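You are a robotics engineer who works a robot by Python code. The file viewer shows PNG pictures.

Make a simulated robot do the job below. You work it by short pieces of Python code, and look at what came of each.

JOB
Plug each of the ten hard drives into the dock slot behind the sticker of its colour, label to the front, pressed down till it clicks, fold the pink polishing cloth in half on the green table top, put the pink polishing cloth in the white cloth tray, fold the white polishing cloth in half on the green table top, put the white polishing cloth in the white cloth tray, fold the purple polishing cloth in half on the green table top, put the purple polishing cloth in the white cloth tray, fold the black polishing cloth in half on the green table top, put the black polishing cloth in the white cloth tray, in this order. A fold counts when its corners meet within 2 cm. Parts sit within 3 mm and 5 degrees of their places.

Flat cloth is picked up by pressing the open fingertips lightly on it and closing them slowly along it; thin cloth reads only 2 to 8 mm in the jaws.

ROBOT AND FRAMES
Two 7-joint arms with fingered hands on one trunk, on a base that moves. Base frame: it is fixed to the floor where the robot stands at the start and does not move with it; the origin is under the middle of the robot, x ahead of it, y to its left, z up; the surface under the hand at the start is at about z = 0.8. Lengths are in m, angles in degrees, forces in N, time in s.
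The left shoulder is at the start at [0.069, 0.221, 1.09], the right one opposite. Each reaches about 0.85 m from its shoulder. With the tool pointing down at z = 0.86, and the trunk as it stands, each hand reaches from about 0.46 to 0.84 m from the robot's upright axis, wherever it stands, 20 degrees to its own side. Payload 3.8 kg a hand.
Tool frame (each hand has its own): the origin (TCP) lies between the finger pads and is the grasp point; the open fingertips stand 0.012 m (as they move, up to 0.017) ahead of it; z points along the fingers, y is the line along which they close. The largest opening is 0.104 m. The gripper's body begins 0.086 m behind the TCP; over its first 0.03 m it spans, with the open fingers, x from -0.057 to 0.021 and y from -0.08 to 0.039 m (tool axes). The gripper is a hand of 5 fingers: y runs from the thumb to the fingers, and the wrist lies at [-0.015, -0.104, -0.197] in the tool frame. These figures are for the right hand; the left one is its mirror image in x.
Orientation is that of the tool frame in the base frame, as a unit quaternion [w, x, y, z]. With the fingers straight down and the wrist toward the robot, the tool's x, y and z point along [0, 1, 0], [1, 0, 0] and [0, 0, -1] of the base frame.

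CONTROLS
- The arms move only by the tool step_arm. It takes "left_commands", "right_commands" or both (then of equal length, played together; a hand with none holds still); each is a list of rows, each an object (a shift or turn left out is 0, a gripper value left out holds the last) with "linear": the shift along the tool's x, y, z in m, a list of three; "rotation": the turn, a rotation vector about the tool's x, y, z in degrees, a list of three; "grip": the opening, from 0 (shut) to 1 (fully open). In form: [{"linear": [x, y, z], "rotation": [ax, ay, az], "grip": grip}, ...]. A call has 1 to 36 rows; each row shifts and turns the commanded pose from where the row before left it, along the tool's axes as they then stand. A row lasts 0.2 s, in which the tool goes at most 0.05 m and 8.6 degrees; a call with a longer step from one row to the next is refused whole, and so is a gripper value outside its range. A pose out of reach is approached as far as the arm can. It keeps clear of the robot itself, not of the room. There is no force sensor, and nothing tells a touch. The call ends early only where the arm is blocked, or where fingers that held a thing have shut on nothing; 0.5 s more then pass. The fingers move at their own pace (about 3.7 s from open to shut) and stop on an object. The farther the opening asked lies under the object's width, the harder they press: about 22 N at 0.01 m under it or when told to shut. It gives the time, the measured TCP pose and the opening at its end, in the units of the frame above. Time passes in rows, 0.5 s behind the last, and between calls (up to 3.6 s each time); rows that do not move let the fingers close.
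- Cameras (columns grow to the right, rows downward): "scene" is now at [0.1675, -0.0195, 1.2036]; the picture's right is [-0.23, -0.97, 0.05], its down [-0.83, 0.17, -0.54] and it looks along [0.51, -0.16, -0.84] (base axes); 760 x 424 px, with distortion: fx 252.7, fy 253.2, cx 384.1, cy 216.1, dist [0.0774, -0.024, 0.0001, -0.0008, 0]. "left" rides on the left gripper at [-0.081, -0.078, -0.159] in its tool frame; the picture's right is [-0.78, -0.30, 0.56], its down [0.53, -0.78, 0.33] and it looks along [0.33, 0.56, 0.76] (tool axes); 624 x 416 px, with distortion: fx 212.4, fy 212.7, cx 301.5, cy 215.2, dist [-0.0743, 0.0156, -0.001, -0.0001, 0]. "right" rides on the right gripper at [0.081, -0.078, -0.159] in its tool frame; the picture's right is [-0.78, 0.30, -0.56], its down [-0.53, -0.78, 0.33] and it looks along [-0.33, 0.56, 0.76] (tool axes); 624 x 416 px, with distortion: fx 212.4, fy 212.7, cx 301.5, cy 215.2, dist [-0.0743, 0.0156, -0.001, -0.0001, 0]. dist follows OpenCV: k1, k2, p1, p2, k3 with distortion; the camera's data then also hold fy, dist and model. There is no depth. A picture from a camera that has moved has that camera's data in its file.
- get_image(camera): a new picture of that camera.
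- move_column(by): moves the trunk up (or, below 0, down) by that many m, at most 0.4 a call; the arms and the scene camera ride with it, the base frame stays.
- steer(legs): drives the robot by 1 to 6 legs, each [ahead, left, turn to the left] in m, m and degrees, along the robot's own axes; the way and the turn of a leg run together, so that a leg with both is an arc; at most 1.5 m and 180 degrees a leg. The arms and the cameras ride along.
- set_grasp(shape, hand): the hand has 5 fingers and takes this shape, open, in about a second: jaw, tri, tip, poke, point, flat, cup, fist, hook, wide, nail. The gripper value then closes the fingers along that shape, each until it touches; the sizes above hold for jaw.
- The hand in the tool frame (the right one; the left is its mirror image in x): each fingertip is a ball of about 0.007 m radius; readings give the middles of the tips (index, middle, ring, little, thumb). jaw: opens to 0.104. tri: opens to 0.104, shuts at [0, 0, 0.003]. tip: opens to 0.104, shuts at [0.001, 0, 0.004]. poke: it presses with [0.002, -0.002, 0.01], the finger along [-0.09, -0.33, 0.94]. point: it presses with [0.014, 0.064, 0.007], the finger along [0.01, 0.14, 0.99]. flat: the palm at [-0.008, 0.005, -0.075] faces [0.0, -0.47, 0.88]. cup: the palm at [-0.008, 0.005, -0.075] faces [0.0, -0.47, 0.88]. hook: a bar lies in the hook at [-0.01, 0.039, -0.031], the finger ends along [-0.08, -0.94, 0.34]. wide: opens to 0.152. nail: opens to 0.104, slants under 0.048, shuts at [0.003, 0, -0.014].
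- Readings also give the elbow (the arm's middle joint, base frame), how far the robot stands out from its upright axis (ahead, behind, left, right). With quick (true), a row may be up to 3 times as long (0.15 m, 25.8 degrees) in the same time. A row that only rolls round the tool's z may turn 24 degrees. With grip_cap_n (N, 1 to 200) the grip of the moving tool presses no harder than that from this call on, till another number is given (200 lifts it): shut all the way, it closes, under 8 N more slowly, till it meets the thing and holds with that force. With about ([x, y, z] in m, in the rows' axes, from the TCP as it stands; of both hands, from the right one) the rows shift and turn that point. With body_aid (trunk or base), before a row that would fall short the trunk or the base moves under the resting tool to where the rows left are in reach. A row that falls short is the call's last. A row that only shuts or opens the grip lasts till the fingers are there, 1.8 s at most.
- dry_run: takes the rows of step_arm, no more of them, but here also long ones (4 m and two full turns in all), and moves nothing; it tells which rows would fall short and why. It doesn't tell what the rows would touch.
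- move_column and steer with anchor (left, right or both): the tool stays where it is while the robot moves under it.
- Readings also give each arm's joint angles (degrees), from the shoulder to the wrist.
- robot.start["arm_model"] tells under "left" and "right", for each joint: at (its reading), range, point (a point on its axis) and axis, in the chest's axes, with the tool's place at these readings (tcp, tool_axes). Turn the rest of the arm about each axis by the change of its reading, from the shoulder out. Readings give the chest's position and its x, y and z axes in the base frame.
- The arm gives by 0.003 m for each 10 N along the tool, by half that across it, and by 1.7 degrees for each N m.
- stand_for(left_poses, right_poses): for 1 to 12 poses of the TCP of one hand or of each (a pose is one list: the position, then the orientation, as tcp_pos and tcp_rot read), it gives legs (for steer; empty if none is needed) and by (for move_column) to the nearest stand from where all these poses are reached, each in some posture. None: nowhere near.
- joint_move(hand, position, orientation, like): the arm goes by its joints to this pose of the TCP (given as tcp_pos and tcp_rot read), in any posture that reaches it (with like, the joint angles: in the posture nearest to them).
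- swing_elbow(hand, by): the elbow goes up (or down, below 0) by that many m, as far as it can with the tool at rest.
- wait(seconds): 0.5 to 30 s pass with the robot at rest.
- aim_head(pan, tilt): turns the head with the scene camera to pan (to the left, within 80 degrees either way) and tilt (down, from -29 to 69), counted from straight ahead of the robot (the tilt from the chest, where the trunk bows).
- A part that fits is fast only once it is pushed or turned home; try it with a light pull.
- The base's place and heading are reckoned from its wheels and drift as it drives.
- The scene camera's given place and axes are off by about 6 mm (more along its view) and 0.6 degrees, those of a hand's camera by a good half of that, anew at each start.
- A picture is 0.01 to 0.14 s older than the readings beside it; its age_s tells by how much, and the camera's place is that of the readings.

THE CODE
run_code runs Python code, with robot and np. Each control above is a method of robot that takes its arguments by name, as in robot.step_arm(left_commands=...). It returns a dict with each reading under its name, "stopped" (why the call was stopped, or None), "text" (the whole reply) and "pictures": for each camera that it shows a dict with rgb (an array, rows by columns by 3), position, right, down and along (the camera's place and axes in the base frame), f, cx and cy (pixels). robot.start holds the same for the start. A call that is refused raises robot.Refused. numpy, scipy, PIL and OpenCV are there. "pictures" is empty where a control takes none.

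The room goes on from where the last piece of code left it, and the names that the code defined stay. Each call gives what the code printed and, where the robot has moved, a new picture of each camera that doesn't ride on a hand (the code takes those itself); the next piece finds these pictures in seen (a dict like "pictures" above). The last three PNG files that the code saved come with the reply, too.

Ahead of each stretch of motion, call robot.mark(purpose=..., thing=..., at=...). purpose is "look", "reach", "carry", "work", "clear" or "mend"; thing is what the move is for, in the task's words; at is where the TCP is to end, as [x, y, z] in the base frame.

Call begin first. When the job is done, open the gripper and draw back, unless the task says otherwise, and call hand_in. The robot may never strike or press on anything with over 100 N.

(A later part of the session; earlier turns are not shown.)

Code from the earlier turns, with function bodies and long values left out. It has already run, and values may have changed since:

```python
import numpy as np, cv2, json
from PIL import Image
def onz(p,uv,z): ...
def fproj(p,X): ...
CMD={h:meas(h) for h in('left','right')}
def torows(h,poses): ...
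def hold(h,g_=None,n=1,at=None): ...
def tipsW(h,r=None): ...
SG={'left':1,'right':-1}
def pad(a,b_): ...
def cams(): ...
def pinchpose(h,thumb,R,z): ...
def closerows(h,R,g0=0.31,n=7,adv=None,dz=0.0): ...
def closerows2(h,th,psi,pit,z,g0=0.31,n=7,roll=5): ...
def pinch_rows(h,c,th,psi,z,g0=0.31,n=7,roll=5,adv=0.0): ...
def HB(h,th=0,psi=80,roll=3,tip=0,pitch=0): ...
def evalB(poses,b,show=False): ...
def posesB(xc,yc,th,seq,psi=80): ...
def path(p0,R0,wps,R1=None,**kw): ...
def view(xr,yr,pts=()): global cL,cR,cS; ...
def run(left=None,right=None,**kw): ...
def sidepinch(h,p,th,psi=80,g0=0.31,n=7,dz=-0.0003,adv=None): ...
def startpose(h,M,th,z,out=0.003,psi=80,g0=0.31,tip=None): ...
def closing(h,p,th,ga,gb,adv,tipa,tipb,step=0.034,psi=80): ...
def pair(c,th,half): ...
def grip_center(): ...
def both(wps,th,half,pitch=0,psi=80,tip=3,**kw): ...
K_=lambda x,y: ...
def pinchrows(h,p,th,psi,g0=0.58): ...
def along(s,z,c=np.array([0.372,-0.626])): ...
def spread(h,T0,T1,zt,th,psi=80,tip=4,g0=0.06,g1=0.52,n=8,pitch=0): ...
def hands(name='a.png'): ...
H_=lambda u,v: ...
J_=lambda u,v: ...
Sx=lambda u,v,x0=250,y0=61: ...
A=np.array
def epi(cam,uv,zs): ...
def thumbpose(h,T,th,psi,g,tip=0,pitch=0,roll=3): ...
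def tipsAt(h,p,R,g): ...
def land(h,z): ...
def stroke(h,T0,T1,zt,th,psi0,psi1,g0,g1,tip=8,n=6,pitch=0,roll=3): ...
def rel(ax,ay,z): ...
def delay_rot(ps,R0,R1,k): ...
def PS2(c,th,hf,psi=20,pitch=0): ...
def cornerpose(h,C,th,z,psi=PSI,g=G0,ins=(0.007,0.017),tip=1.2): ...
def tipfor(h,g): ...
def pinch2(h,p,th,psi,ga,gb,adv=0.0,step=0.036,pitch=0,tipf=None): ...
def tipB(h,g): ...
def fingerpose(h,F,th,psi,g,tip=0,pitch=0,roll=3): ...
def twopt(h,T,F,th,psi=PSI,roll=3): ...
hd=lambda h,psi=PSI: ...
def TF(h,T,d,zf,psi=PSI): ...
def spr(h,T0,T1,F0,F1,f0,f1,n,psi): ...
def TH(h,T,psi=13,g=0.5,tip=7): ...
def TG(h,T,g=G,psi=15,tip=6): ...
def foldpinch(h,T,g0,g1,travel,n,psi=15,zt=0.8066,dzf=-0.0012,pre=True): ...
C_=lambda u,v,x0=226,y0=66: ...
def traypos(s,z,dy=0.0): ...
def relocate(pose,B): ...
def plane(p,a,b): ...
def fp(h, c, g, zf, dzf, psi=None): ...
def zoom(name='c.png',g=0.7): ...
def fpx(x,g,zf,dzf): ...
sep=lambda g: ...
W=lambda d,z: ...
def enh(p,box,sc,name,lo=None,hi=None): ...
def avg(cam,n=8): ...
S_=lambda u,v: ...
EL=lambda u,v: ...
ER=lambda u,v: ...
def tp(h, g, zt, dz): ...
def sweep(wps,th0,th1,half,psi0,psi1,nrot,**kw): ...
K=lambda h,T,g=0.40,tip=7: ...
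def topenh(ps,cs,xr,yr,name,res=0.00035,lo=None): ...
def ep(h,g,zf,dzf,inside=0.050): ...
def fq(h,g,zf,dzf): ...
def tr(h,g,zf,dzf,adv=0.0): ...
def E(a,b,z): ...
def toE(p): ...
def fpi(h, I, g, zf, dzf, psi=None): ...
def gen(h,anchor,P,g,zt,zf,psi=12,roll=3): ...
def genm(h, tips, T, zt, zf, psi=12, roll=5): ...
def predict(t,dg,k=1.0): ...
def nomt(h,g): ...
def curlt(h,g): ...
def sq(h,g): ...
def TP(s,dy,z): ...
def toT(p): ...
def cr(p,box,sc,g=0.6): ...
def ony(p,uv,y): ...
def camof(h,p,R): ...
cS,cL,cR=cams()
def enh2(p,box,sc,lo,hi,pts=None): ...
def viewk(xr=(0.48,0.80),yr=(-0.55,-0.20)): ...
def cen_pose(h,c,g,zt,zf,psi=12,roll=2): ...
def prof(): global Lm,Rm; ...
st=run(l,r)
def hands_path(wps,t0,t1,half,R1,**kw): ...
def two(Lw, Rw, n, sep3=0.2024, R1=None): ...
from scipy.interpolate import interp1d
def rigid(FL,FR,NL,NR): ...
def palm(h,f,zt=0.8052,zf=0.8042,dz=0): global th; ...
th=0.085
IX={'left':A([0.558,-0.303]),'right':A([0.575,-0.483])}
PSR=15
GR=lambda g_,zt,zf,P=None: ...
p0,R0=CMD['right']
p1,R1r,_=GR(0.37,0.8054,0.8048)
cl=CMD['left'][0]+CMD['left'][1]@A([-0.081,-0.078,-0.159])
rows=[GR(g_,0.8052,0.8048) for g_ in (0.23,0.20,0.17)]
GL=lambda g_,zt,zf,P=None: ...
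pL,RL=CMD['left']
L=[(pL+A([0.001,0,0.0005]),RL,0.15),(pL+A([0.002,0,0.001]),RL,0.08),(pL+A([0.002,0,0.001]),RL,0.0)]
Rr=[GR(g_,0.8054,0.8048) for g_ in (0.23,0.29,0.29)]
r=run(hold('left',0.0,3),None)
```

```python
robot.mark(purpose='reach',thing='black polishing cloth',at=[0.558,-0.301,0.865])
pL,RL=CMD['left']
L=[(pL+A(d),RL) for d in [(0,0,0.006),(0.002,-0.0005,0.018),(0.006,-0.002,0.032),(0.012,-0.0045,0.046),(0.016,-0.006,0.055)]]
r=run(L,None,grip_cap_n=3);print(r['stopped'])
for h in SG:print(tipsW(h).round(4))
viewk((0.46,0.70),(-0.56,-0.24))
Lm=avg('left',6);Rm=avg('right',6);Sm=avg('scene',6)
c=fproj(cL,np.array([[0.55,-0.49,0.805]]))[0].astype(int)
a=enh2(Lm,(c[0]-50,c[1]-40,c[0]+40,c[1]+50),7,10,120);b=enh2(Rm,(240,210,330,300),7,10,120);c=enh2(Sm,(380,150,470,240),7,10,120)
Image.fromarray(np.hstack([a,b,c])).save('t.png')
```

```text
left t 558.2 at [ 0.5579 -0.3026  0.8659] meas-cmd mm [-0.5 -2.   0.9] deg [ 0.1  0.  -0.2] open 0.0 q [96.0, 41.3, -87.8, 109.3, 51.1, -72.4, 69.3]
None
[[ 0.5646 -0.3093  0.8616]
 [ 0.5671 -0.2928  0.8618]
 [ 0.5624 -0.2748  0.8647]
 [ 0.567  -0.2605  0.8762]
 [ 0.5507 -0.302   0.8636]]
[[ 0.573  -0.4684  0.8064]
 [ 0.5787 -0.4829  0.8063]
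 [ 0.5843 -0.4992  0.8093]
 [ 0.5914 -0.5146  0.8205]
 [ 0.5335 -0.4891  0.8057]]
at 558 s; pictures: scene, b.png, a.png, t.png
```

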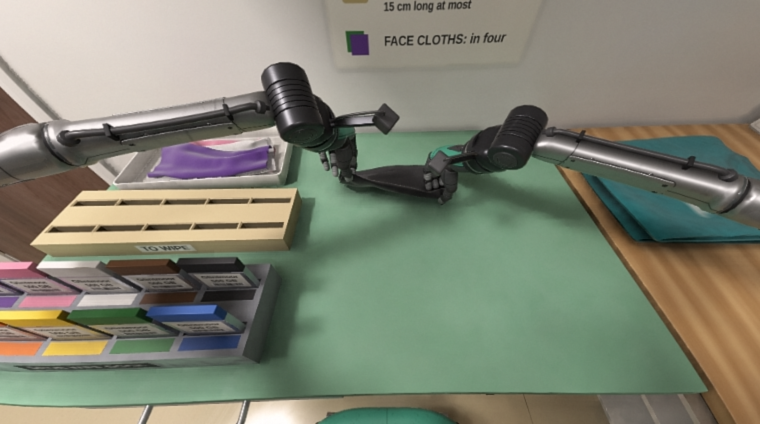

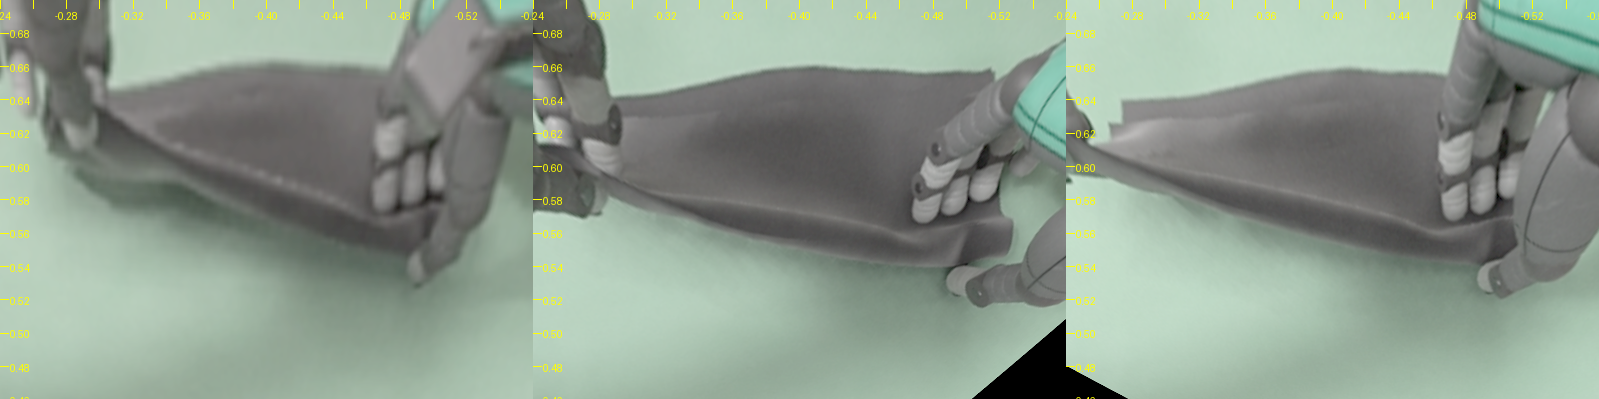

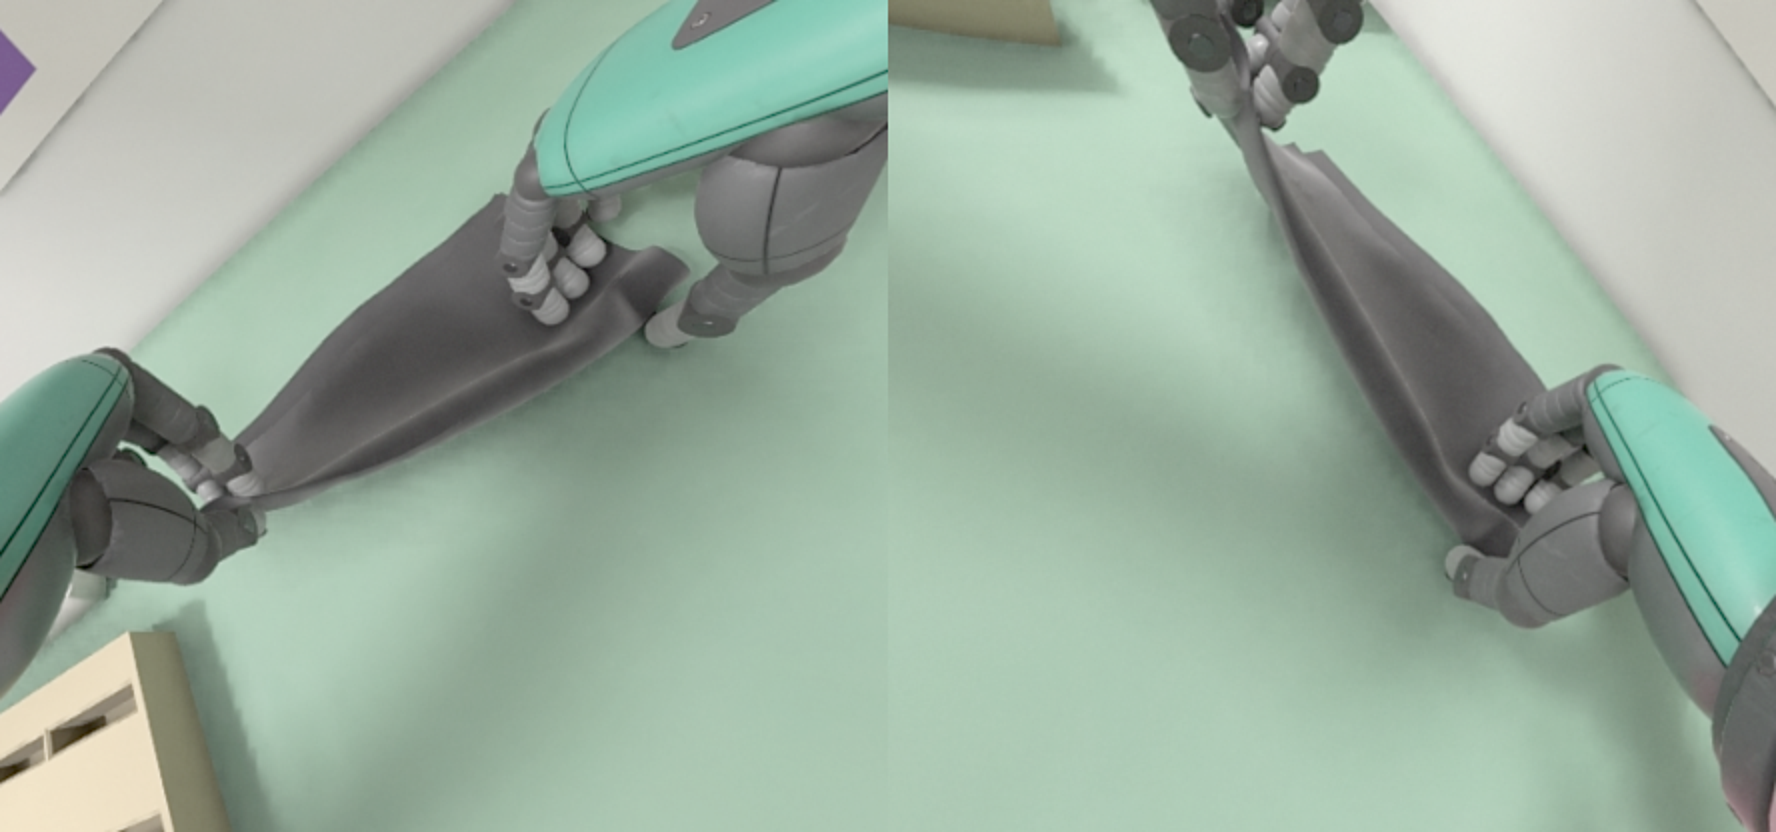

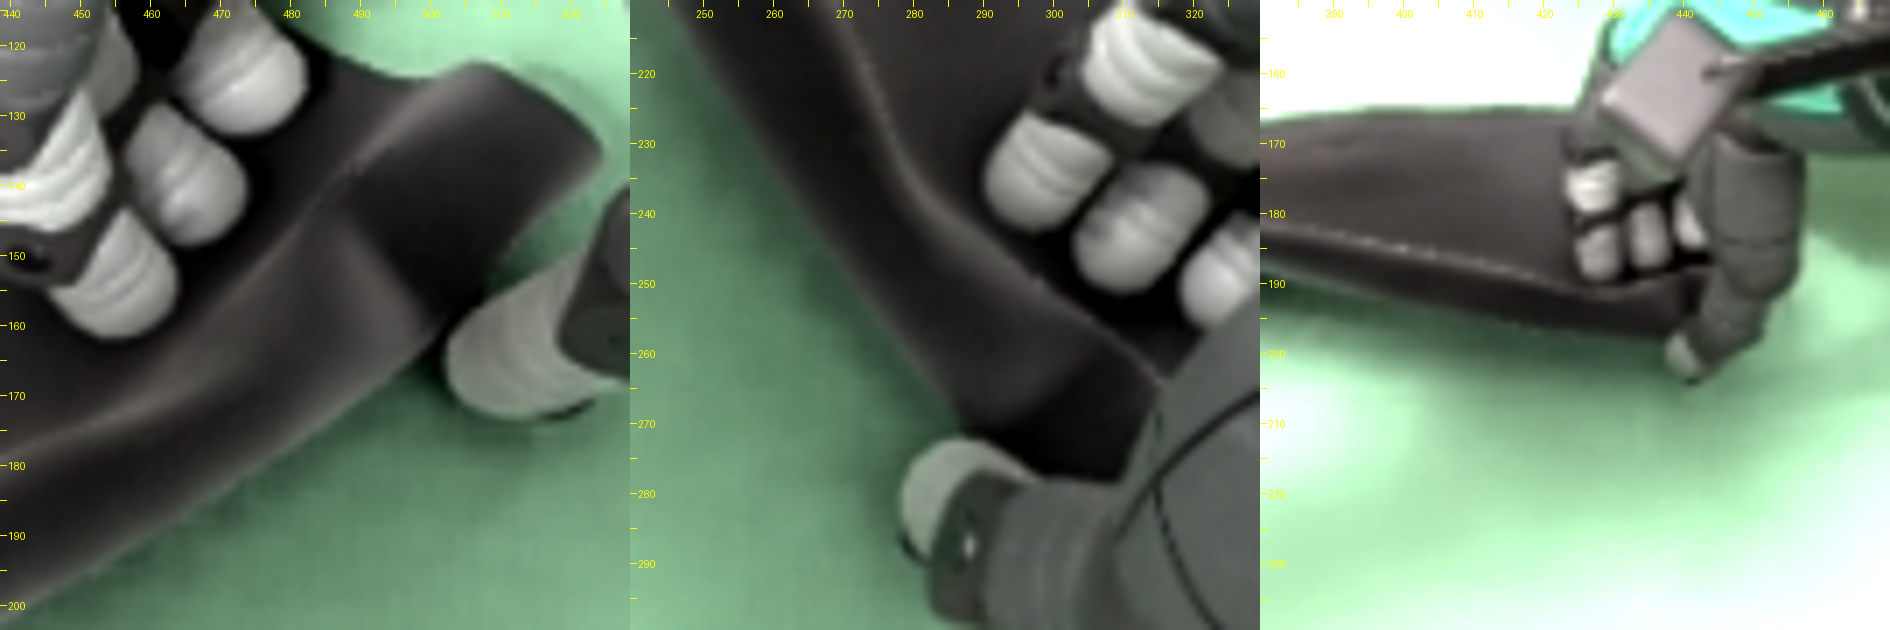

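```python
Ls=np.array([(442,200),(460,188),(480,174),(497,163),(505,156)]);fL=interp1d(Ls[:,0],Ls[:,1],bounds_error=False,fill_value='extrapolate')
for uv in [(405,194.3),(415,196.2),(423,197.4),(430,198.0),(436,198.2)]:
    best=None
    for z in np.arange(0.795,0.85,0.0005):
        X=onz(cS,uv,z);q=fproj(cL,np.array([X]))[0];e=abs(q[1]-fL(q[0]))
        if best is None or e<best[0]:best=(e,np.round(X,4),q.round(0))
    print(uv,best)
T=tipsW('right')[4];print(T,fproj(cS,np.array([T])),fproj(cL,np.array([T])),fproj(cR,np.array([T])))
```

```text
(405, 194.3) (np.float64(0.1200244605004741), array([ 0.5355, -0.4122,  0.827 ]), array([429., 209.]))
(415, 196.2) (np.float64(0.14001713443425956), array([ 0.5379, -0.434 ,  0.8175]), array([448., 196.]))
(423, 197.4) (np.float64(0.024599413654271984), array([ 0.5395, -0.4519,  0.811 ]), array([464., 185.]))
(430, 198.0) (np.float64(0.13335336633457473), array([ 0.5405, -0.4675,  0.807 ]), array([478., 176.]))
(436, 198.2) (np.float64(0.1695071358033715), array([ 0.5396, -0.4803,  0.8065]), array([491., 167.]))
[ 0.53349945 -0.48914404  0.80573622] [[440.60124413 200.37528869]] [[505.42431804 165.20177644]] [[285.78319801 275.62135756]]
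at 558 s; pictures: none, as the robot has not moved
```

```python
from scipy.optimize import brentq
def MP(M,g_,zt,zm,psi,roll,h='right'):
    t=nomt(h,g_)
    tip=brentq(lambda a:(HB(h,th,psi,tip=a,roll=roll)@(t[1]-t[4]))[2]-(zm-zt),-30,30)
    R=HB(h,th,psi,tip=tip,roll=roll);return (A([M[0],M[1],zm])-R@t[1],R,g_)
p,R=CMD['right'];M=(p+R@nomt('right',0.29)[1])[:2];print(M)
rows=[MP(M,0.31,0.8058,0.8046,10,5),MP(M,0.31,0.8058,0.8046,5,9),MP(M,0.31,0.8054,0.8046,0,12)]
cl=CMD['left'][0]+CMD['left'][1]@A([-0.081,-0.078,-0.159])
for q in rows: print((nomt('right',q[2])@q[1].T+q[0])[[0,1,2,4]].round(4).tolist(),(cl-(q[0]+q[1]@A([0.081,-0.078,-0.159]))).round(3))
rows+=[MP(M,g_,0.8052,0.8046,0,12) for g_ in (0.27,0.23,0.19)]
print(robot.dry_run(right_commands=torows('right',rows))['text'].split('\n')[0])
r=run(None,rows,grip_cap_n=2);print(r['stopped'])
for h in SG:print(tipsW(h).round(4))
def lookR():
    global Lm,Rm,Sm
    viewk((0.46,0.70),(-0.56,-0.24))
    Lm=avg('left',6);Rm=avg('right',6);Sm=avg('scene',6)
    c=fproj(cL,np.array([[0.555,-0.485,0.805]]))[0].astype(int)
    a=enh2(Lm,(c[0]-50,c[1]-40,c[0]+40,c[1]+50),7,10,120);b=enh2(Rm,(240,210,330,300),7,10,120);c=enh2(Sm,(380,150,470,240),7,10,120)
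    Image.fromarray(np.hstack([a,b,c])).save('t.png')
lookR()
```

```text
[ 0.57814137 -0.48269054]
[[0.5736, -0.4668, 0.8056], [0.5781, -0.4827, 0.8046], [0.5828, -0.5003, 0.8062], [0.5301, -0.4847, 0.8058]] [0.01  0.069 0.052]
[[0.575, -0.4666, 0.8068], [0.5781, -0.4827, 0.8046], [0.5813, -0.5007, 0.8049], [0.5301, -0.4806, 0.8058]] [0.006 0.071 0.049]
[[0.5763, -0.4666, 0.8076], [0.5781, -0.4827, 0.8046], [0.5797, -0.5009, 0.804], [0.5304, -0.4766, 0.8054]] [0.005 0.071 0.048]
every row is in reach
right t 559.9 at [ 0.5595 -0.4764  0.8106] meas-cmd mm [-0.7 -1.7  1.4] deg [-0.1 -0.   0. ] open 0.0254 q [79.0, 51.6, -79.0, 109.1, 46.4, -54.6, 62.0]
None
[[ 0.5644 -0.3093  0.8616]
 [ 0.5668 -0.2928  0.8618]
 [ 0.5621 -0.2748  0.8647]
 [ 0.5666 -0.2606  0.8763]
 [ 0.5505 -0.3019  0.8636]]
[[ 0.5776 -0.4674  0.8097]
 [ 0.5818 -0.4842  0.806 ]
 [ 0.5814 -0.5009  0.8067]
 [ 0.5807 -0.5192  0.8154]
 [ 0.5398 -0.4781  0.8063]]
at 560 s; pictures: scene, b.png, a.png, t.png
```

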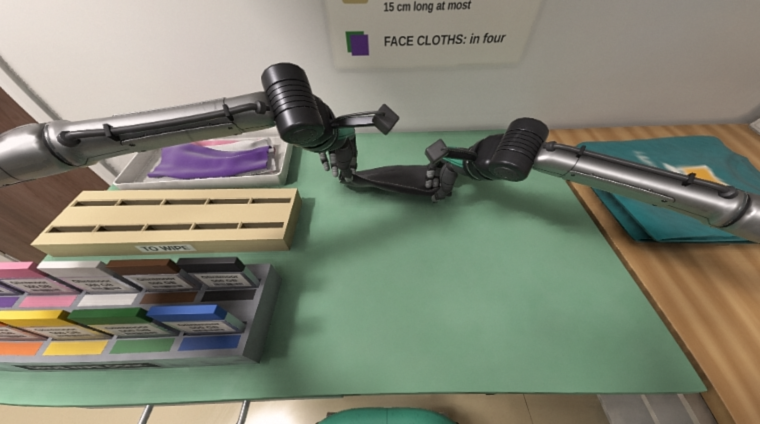

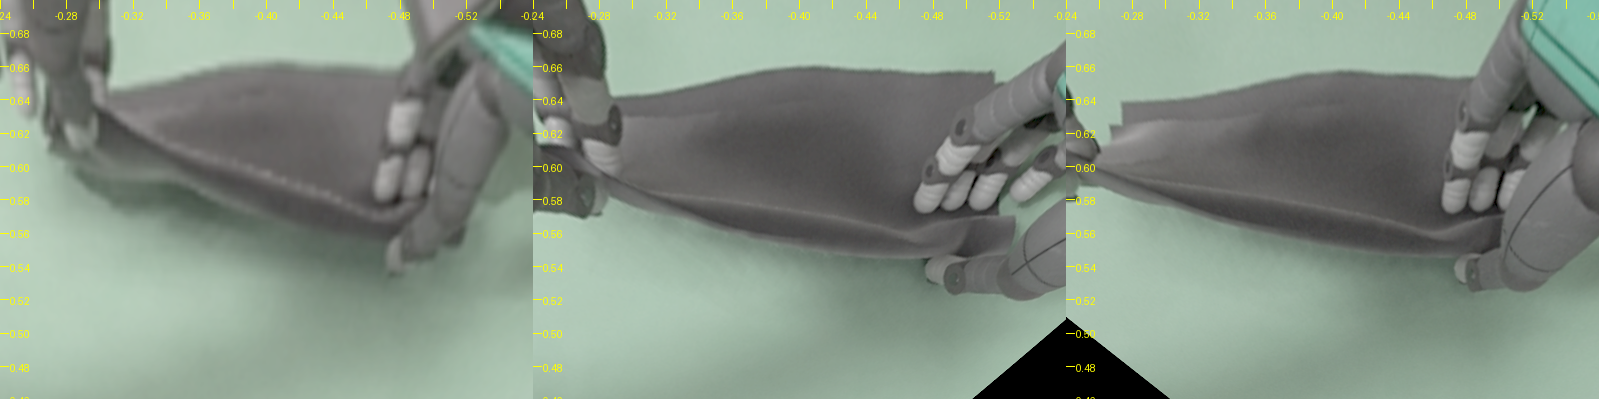

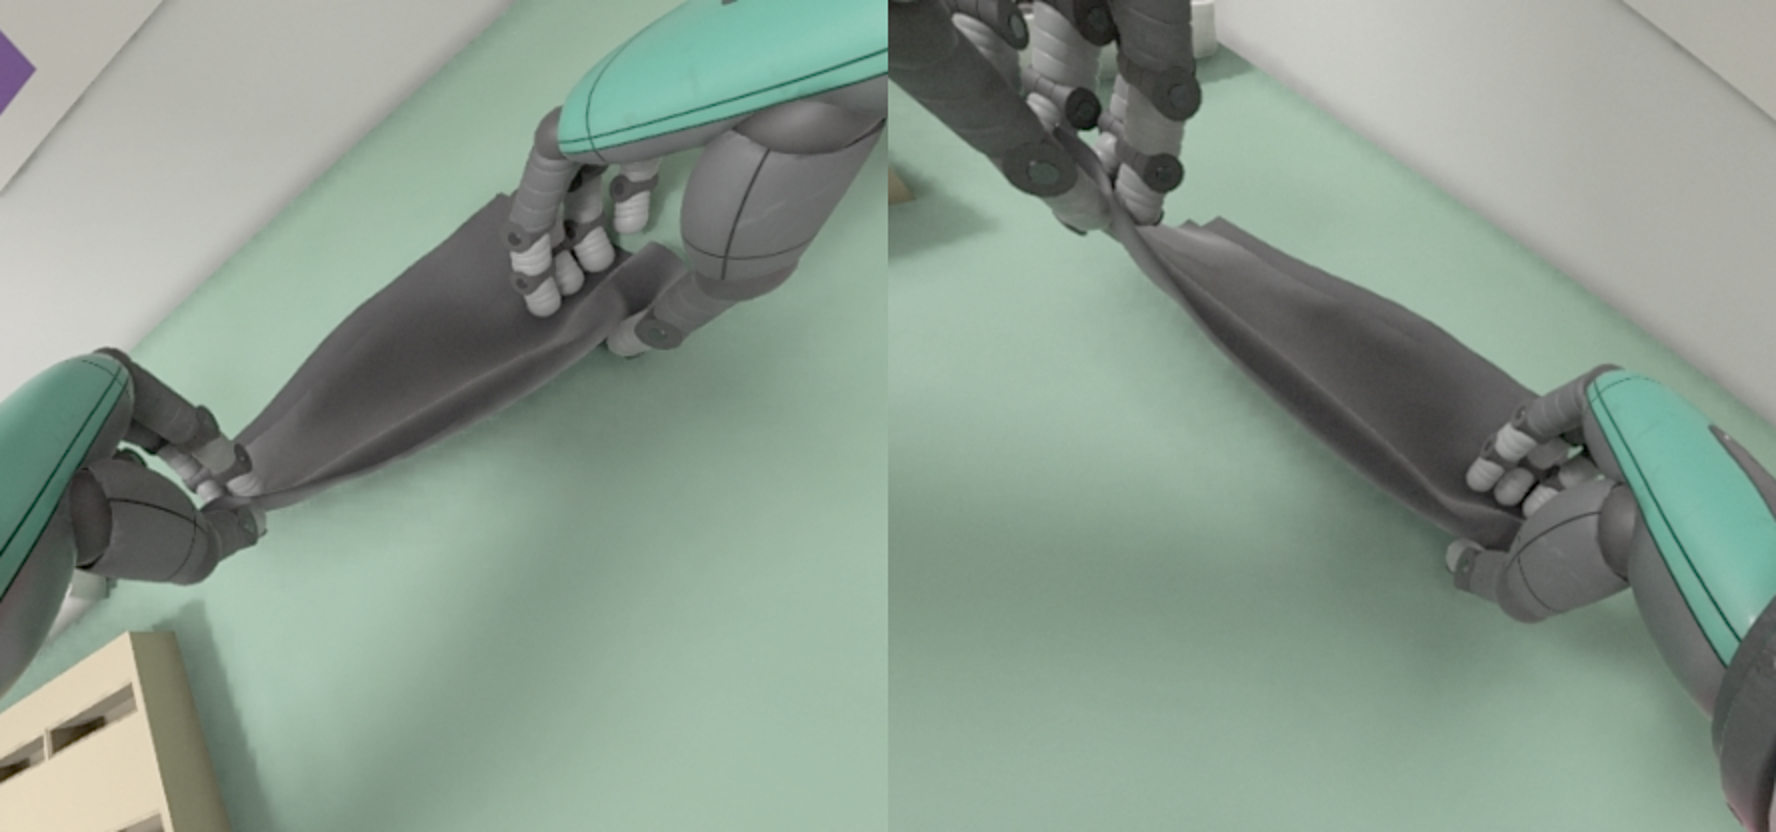

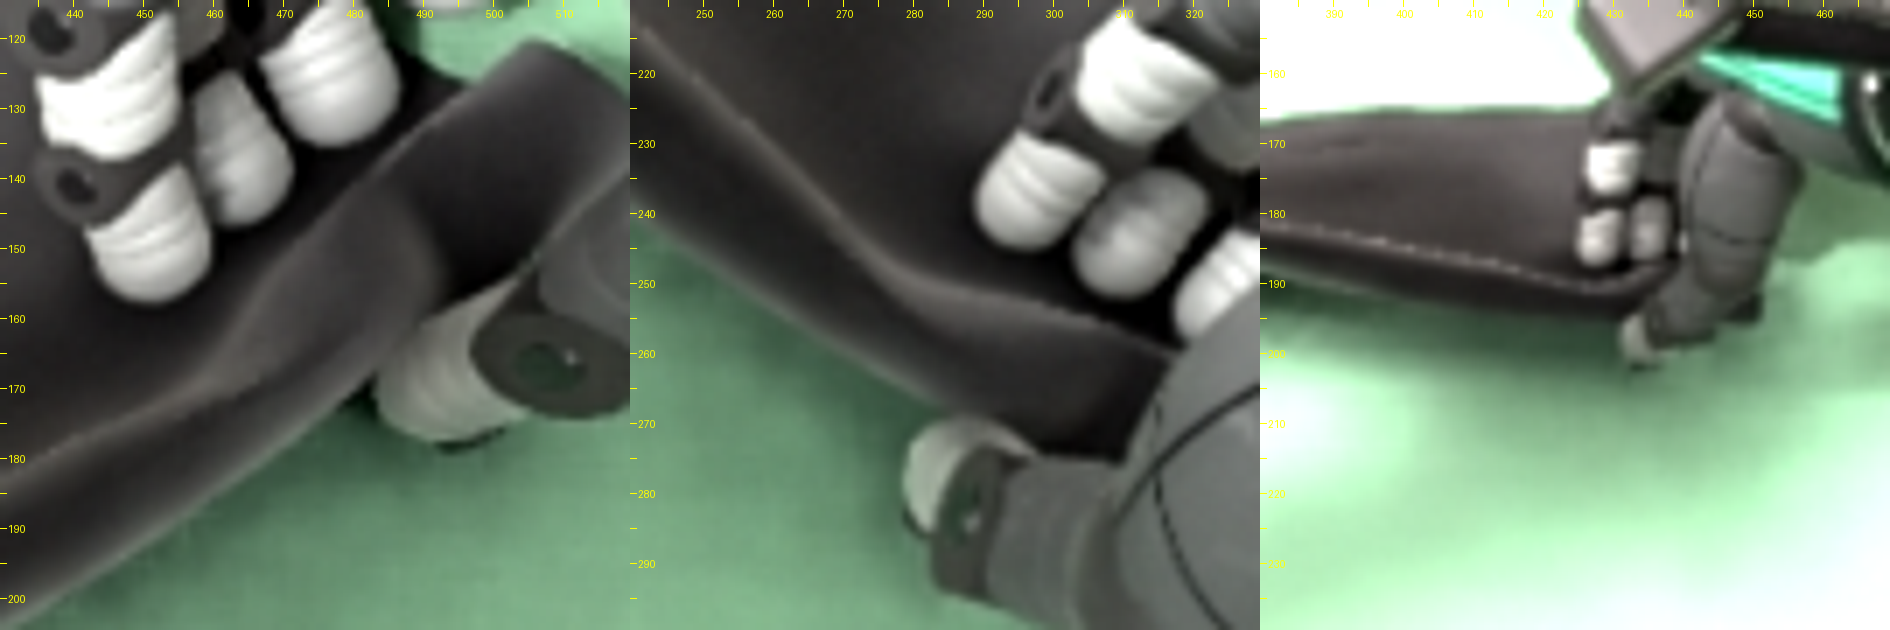

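```python
rows=[MP(M+A([-0.001,0]),g_,zt,0.8048,0,roll) for g_,zt,roll in ((0.16,0.8056,12),(0.13,0.8060,11),(0.10,0.8064,10))]
rows+=[rows[-1][:2]]
r=run(None,rows,grip_cap_n=3);print(r['stopped'])
for h in SG:print(tipsW(h).round(4))
lookR()
```

```text
right t 561.2 at [ 0.5635 -0.4754  0.8101] meas-cmd mm [-0.5 -1.3  0.3] deg [ 0.3 -0.3 -0.1] open 0.0236 q [80.0, 49.7, -79.2, 107.3, 47.6, -56.9, 60.8]
None
[[ 0.5646 -0.3093  0.8615]
 [ 0.567  -0.2928  0.8617]
 [ 0.5623 -0.2748  0.8646]
 [ 0.5668 -0.2606  0.8762]
 [ 0.5507 -0.3019  0.8635]]
[[ 0.5802 -0.468   0.8084]
 [ 0.5809 -0.4837  0.8059]
 [ 0.5829 -0.5007  0.8067]
 [ 0.5816 -0.5192  0.8149]
 [ 0.5477 -0.4759  0.8083]]
at 561 s; pictures: scene, b.png, a.png, t.png
```

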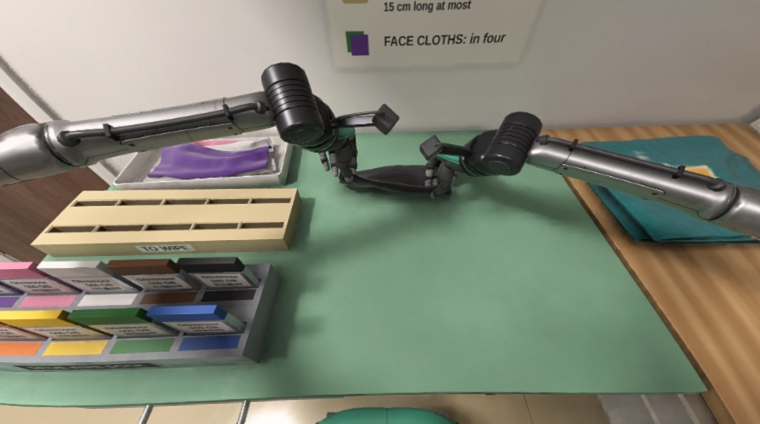

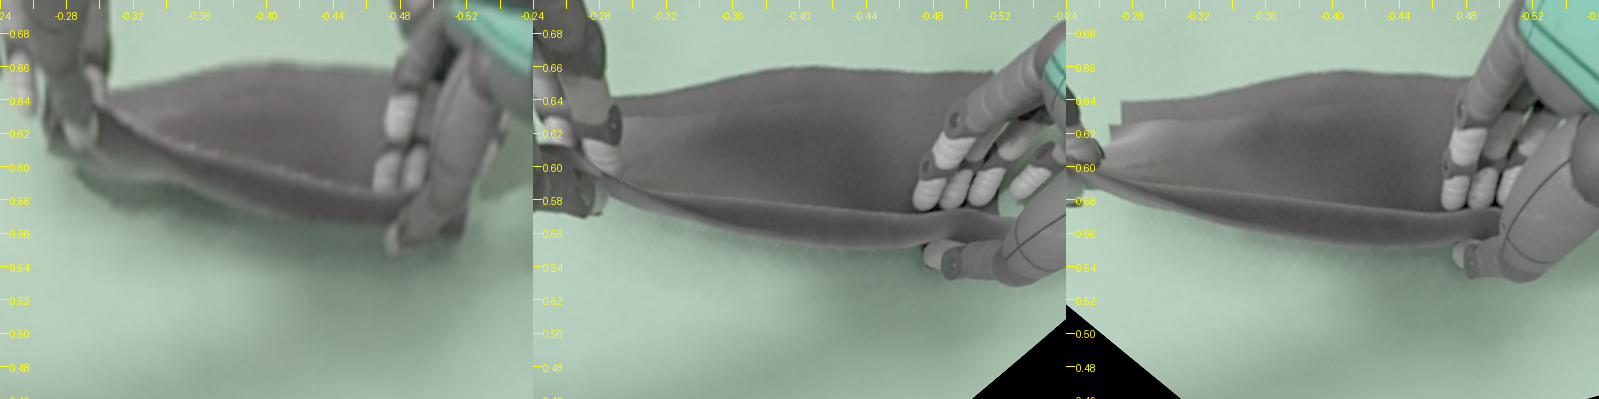

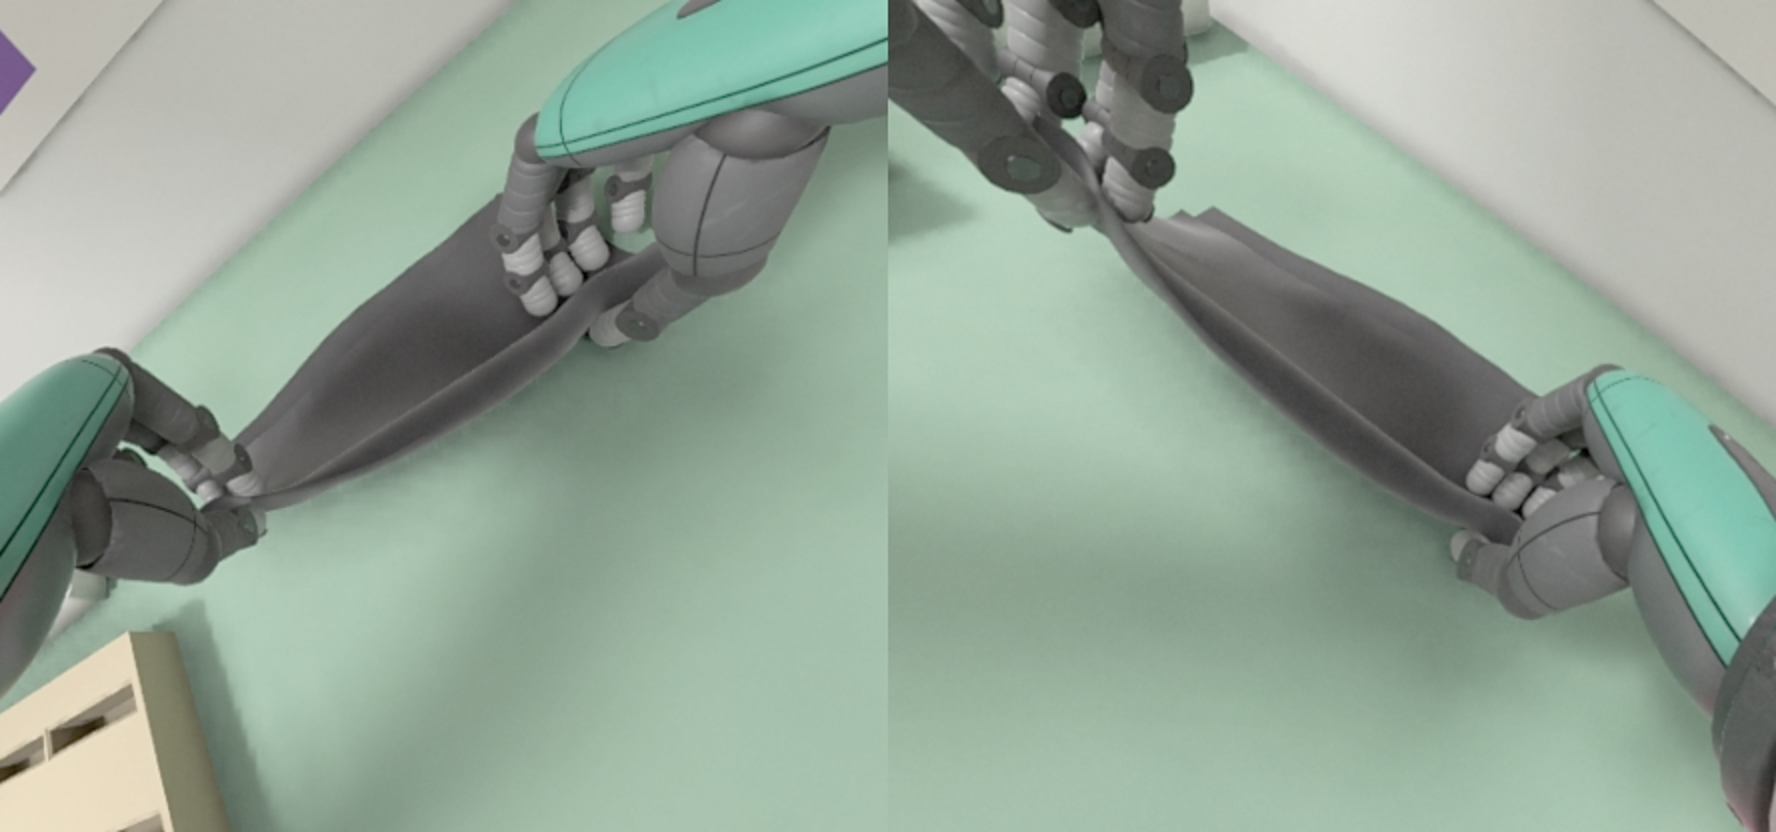

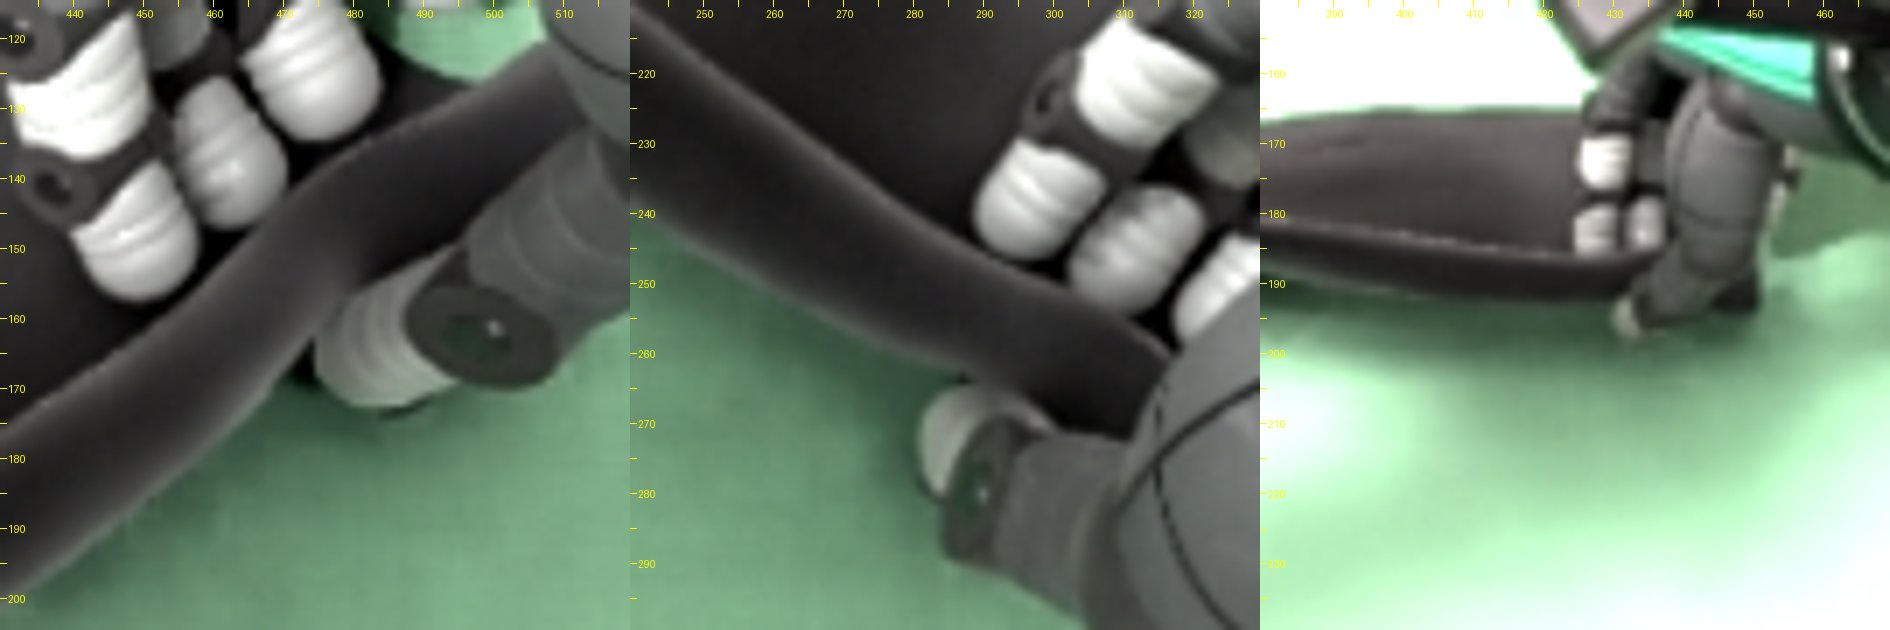

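```python
rows=[MP(M+A([-0.001,0]),g_,zt,zm,0,roll) for g_,zt,zm,roll in ((0.08,0.8056,0.8052,9),(0.05,0.8054,0.8056,8),(0.0,0.8054,0.8060,7))]
rows+=hold('right',0.0,1,at=rows[-1][:2])
r=run(None,rows,grip_cap_n=8);print(r['stopped'])
for h in SG:print(st[h+'_opening'],tipsW(h).round(4))
lookR()
```

```text
right t 562.3 at [ 0.5687 -0.4743  0.8091] meas-cmd mm [ 0.1 -0.9 -0.5] deg [-0.2 -0.3 -0. ] open 0.014 q [77.6, 50.2, -79.9, 111.0, 33.9, -56.5, 67.0]
None
0.0 [[ 0.5648 -0.3092  0.8614]
 [ 0.5673 -0.2927  0.8616]
 [ 0.5626 -0.2747  0.8645]
 [ 0.5672 -0.2604  0.876 ]
 [ 0.5509 -0.3019  0.8634]]
0.014 [[ 0.5786 -0.4673  0.808 ]
 [ 0.5825 -0.4831  0.807 ]
 [ 0.5903 -0.4996  0.8089]
 [ 0.5826 -0.5171  0.8179]
 [ 0.5628 -0.4734  0.8087]]
at 562 s; pictures: scene, b.png, a.png, t.png
```

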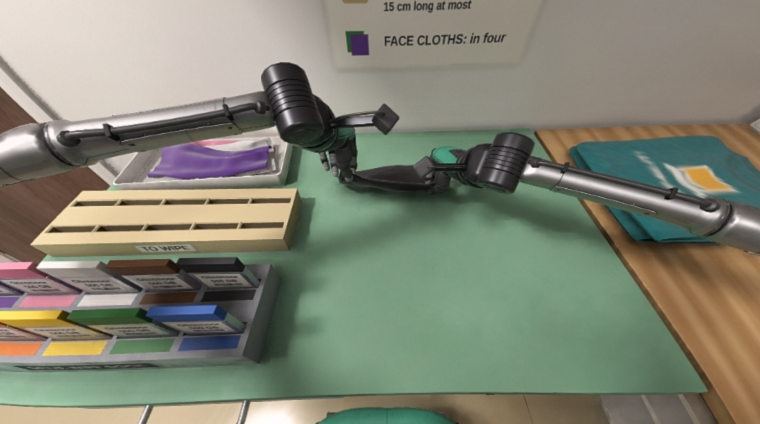

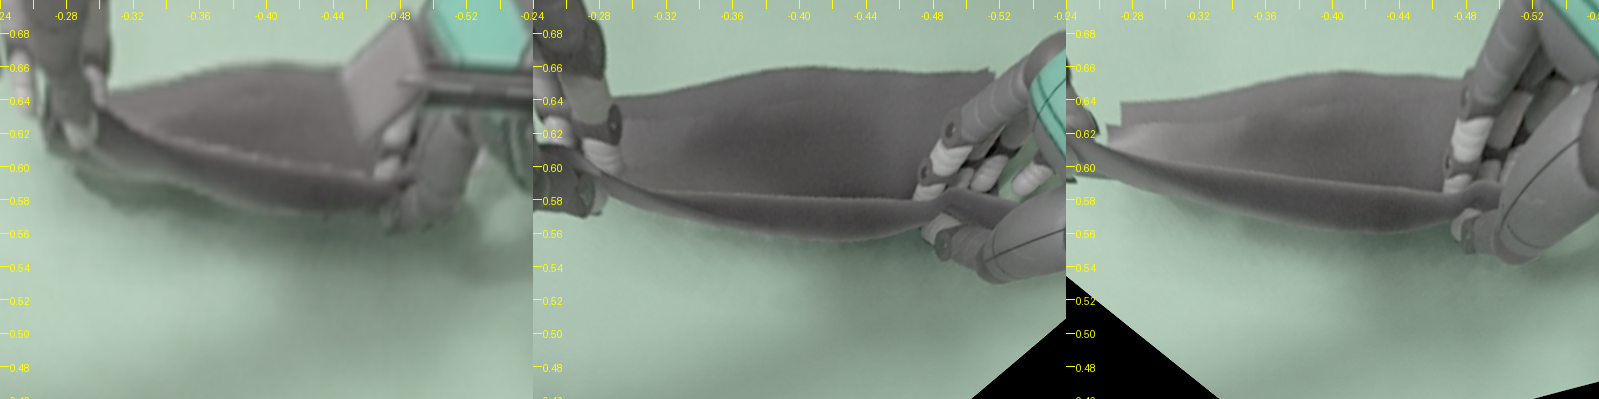

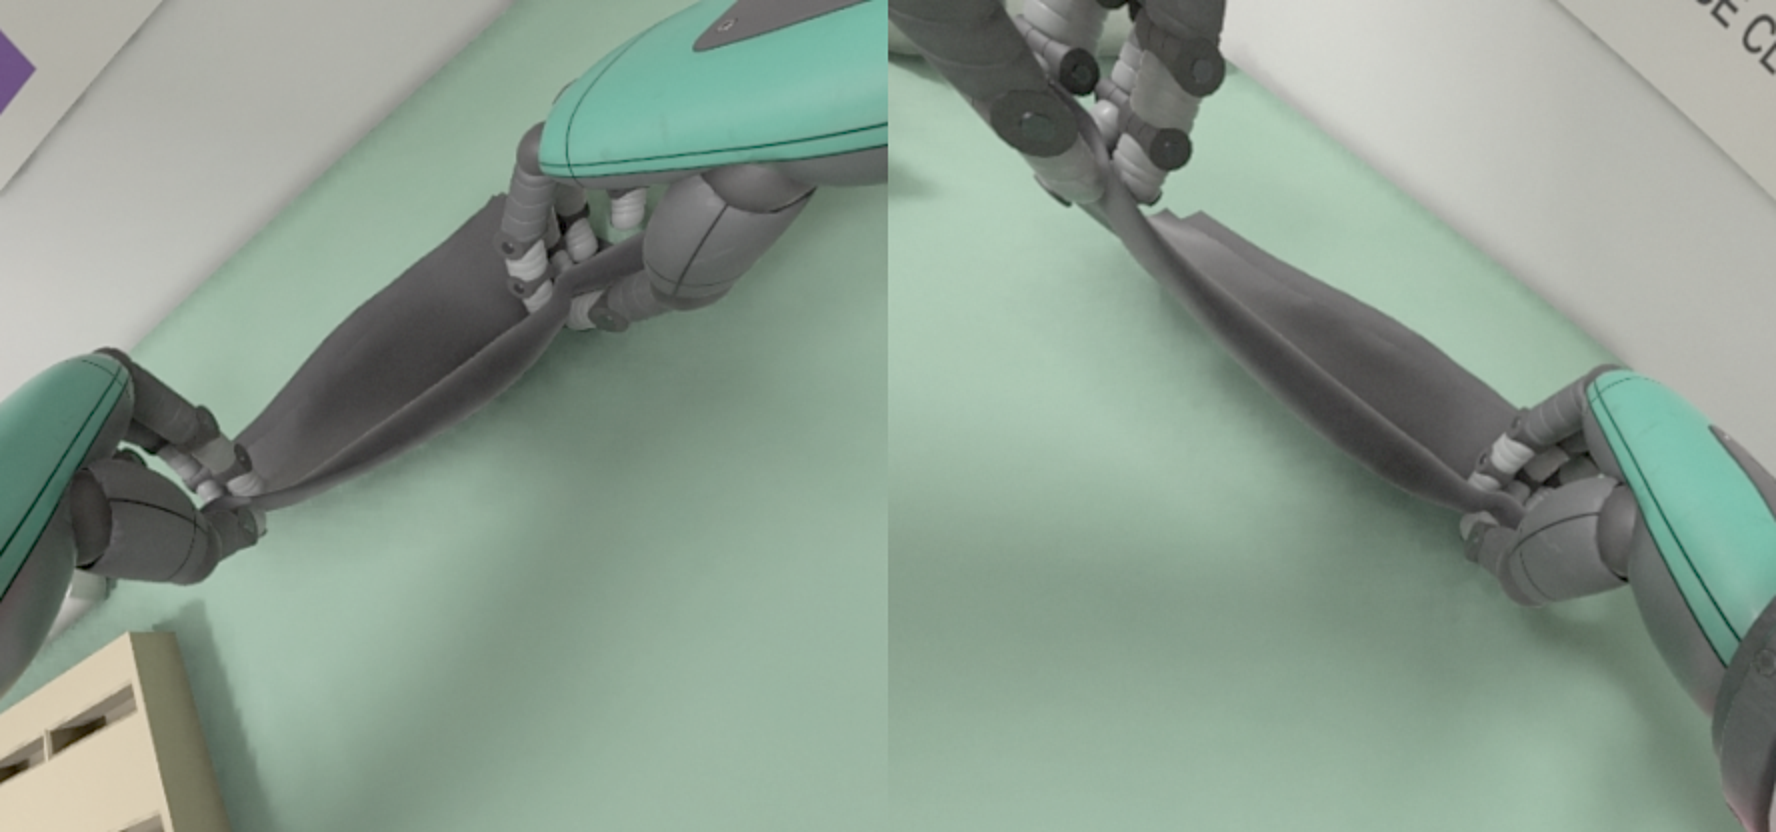

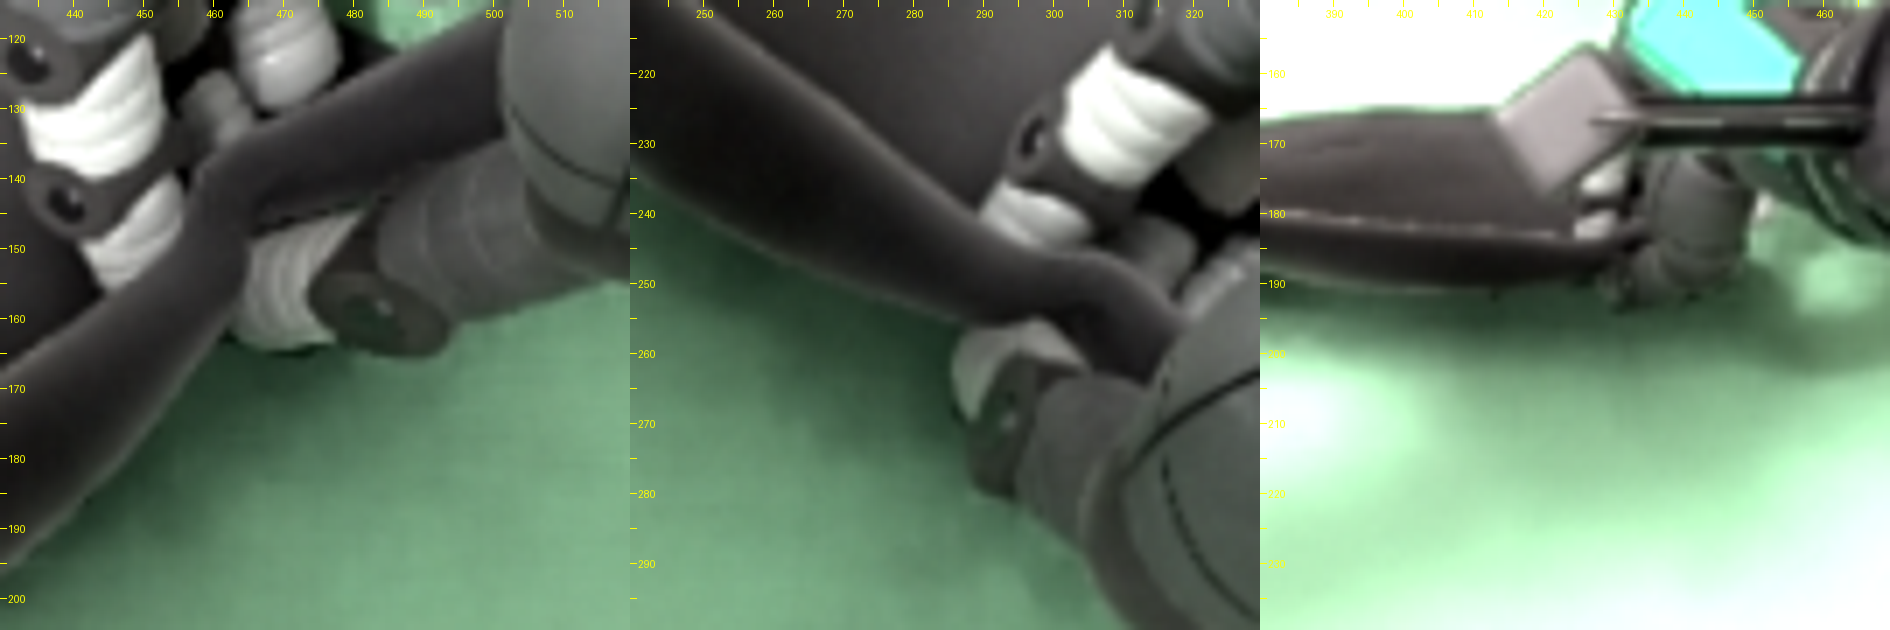

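```python
p,R=CMD['right']
r=run(None,[(p+A([0.001,0,0.002]),R,0.0),(p+A([0.002,0,0.004]),R,0.0),(p+A([0.002,0,0.004]),R,0.0),(p+A([0.002,0,0.004]),R,0.0)],grip_cap_n=12);print(r['stopped'])
for h in SG:print(st[h+'_opening'],tipsW(h).round(4))
if st['right_opening']<0.009:
    robot.mark(purpose='carry',thing='black polishing cloth',at=[0.58,-0.39,0.866])
    pL,RL=CMD['left'];p,R=CMD['right']
    D=np.linalg.norm(pL-p);print('D',D)
    tgt=A([0.574,0,0.865]);tgt[1]=pL[1]-np.sqrt(D**2-(tgt[0]-pL[0])**2)
    rows=path(p,R,[tgt],HB('right',0.085,12,roll=7),n=5,v=0.08,a=0.25)
    rows=[(A([q[0][0],pL[1]-np.sqrt(D**2-(q[0][0]-pL[0])**2-(q[0][2]-pL[2])**2),q[0][2]]),q[1]) for q in rows]
    cl=pL+RL@A([-0.081,-0.078,-0.159]);print([(cl-(q[0]+q[1]@A([0.081,-0.078,-0.159]))).round(3).tolist() for q in rows])
    r=run(None,rows);print(r['stopped'])
    for h in SG:print(st[h+'_opening'])
viewk((0.48,0.72),(-0.56,-0.24))
```

```text
right t 563.6 at [ 0.5707 -0.4741  0.8129] meas-cmd mm [ 0.1 -0.7 -0.7] deg [-0.1 -0.1 -0. ] open 0.0088 q [78.0, 50.1, -79.6, 110.8, 34.6, -56.7, 66.5]
None
0.0 [[ 0.5649 -0.3092  0.8613]
 [ 0.5674 -0.2927  0.8615]
 [ 0.5627 -0.2747  0.8644]
 [ 0.5673 -0.2604  0.8759]
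 [ 0.551  -0.3019  0.8633]]
0.0088 [[ 0.5802 -0.4673  0.8114]
 [ 0.5829 -0.4838  0.8102]
 [ 0.5891 -0.4998  0.8122]
 [ 0.5821 -0.5166  0.8211]
 [ 0.5661 -0.4743  0.8108]]
D 0.18067879593777503
[[0.006, 0.061, 0.052], [0.002, 0.067, 0.035], [-0.003, 0.073, 0.017], [-0.007, 0.076, 0.001], [-0.012, 0.079, -0.007]]
right t 565.0 at [ 0.5737 -0.4818  0.8644] meas-cmd mm [-0.3 -1.2 -0.6] deg [ 0.3 -0.2 -0.4] open 0.0083 q [88.2, 49.4, -78.1, 103.1, 64.7, -58.9, 39.9]
None
0.0
0.0083
at 565 s; pictures: scene, c.png, b.png, a.png
```

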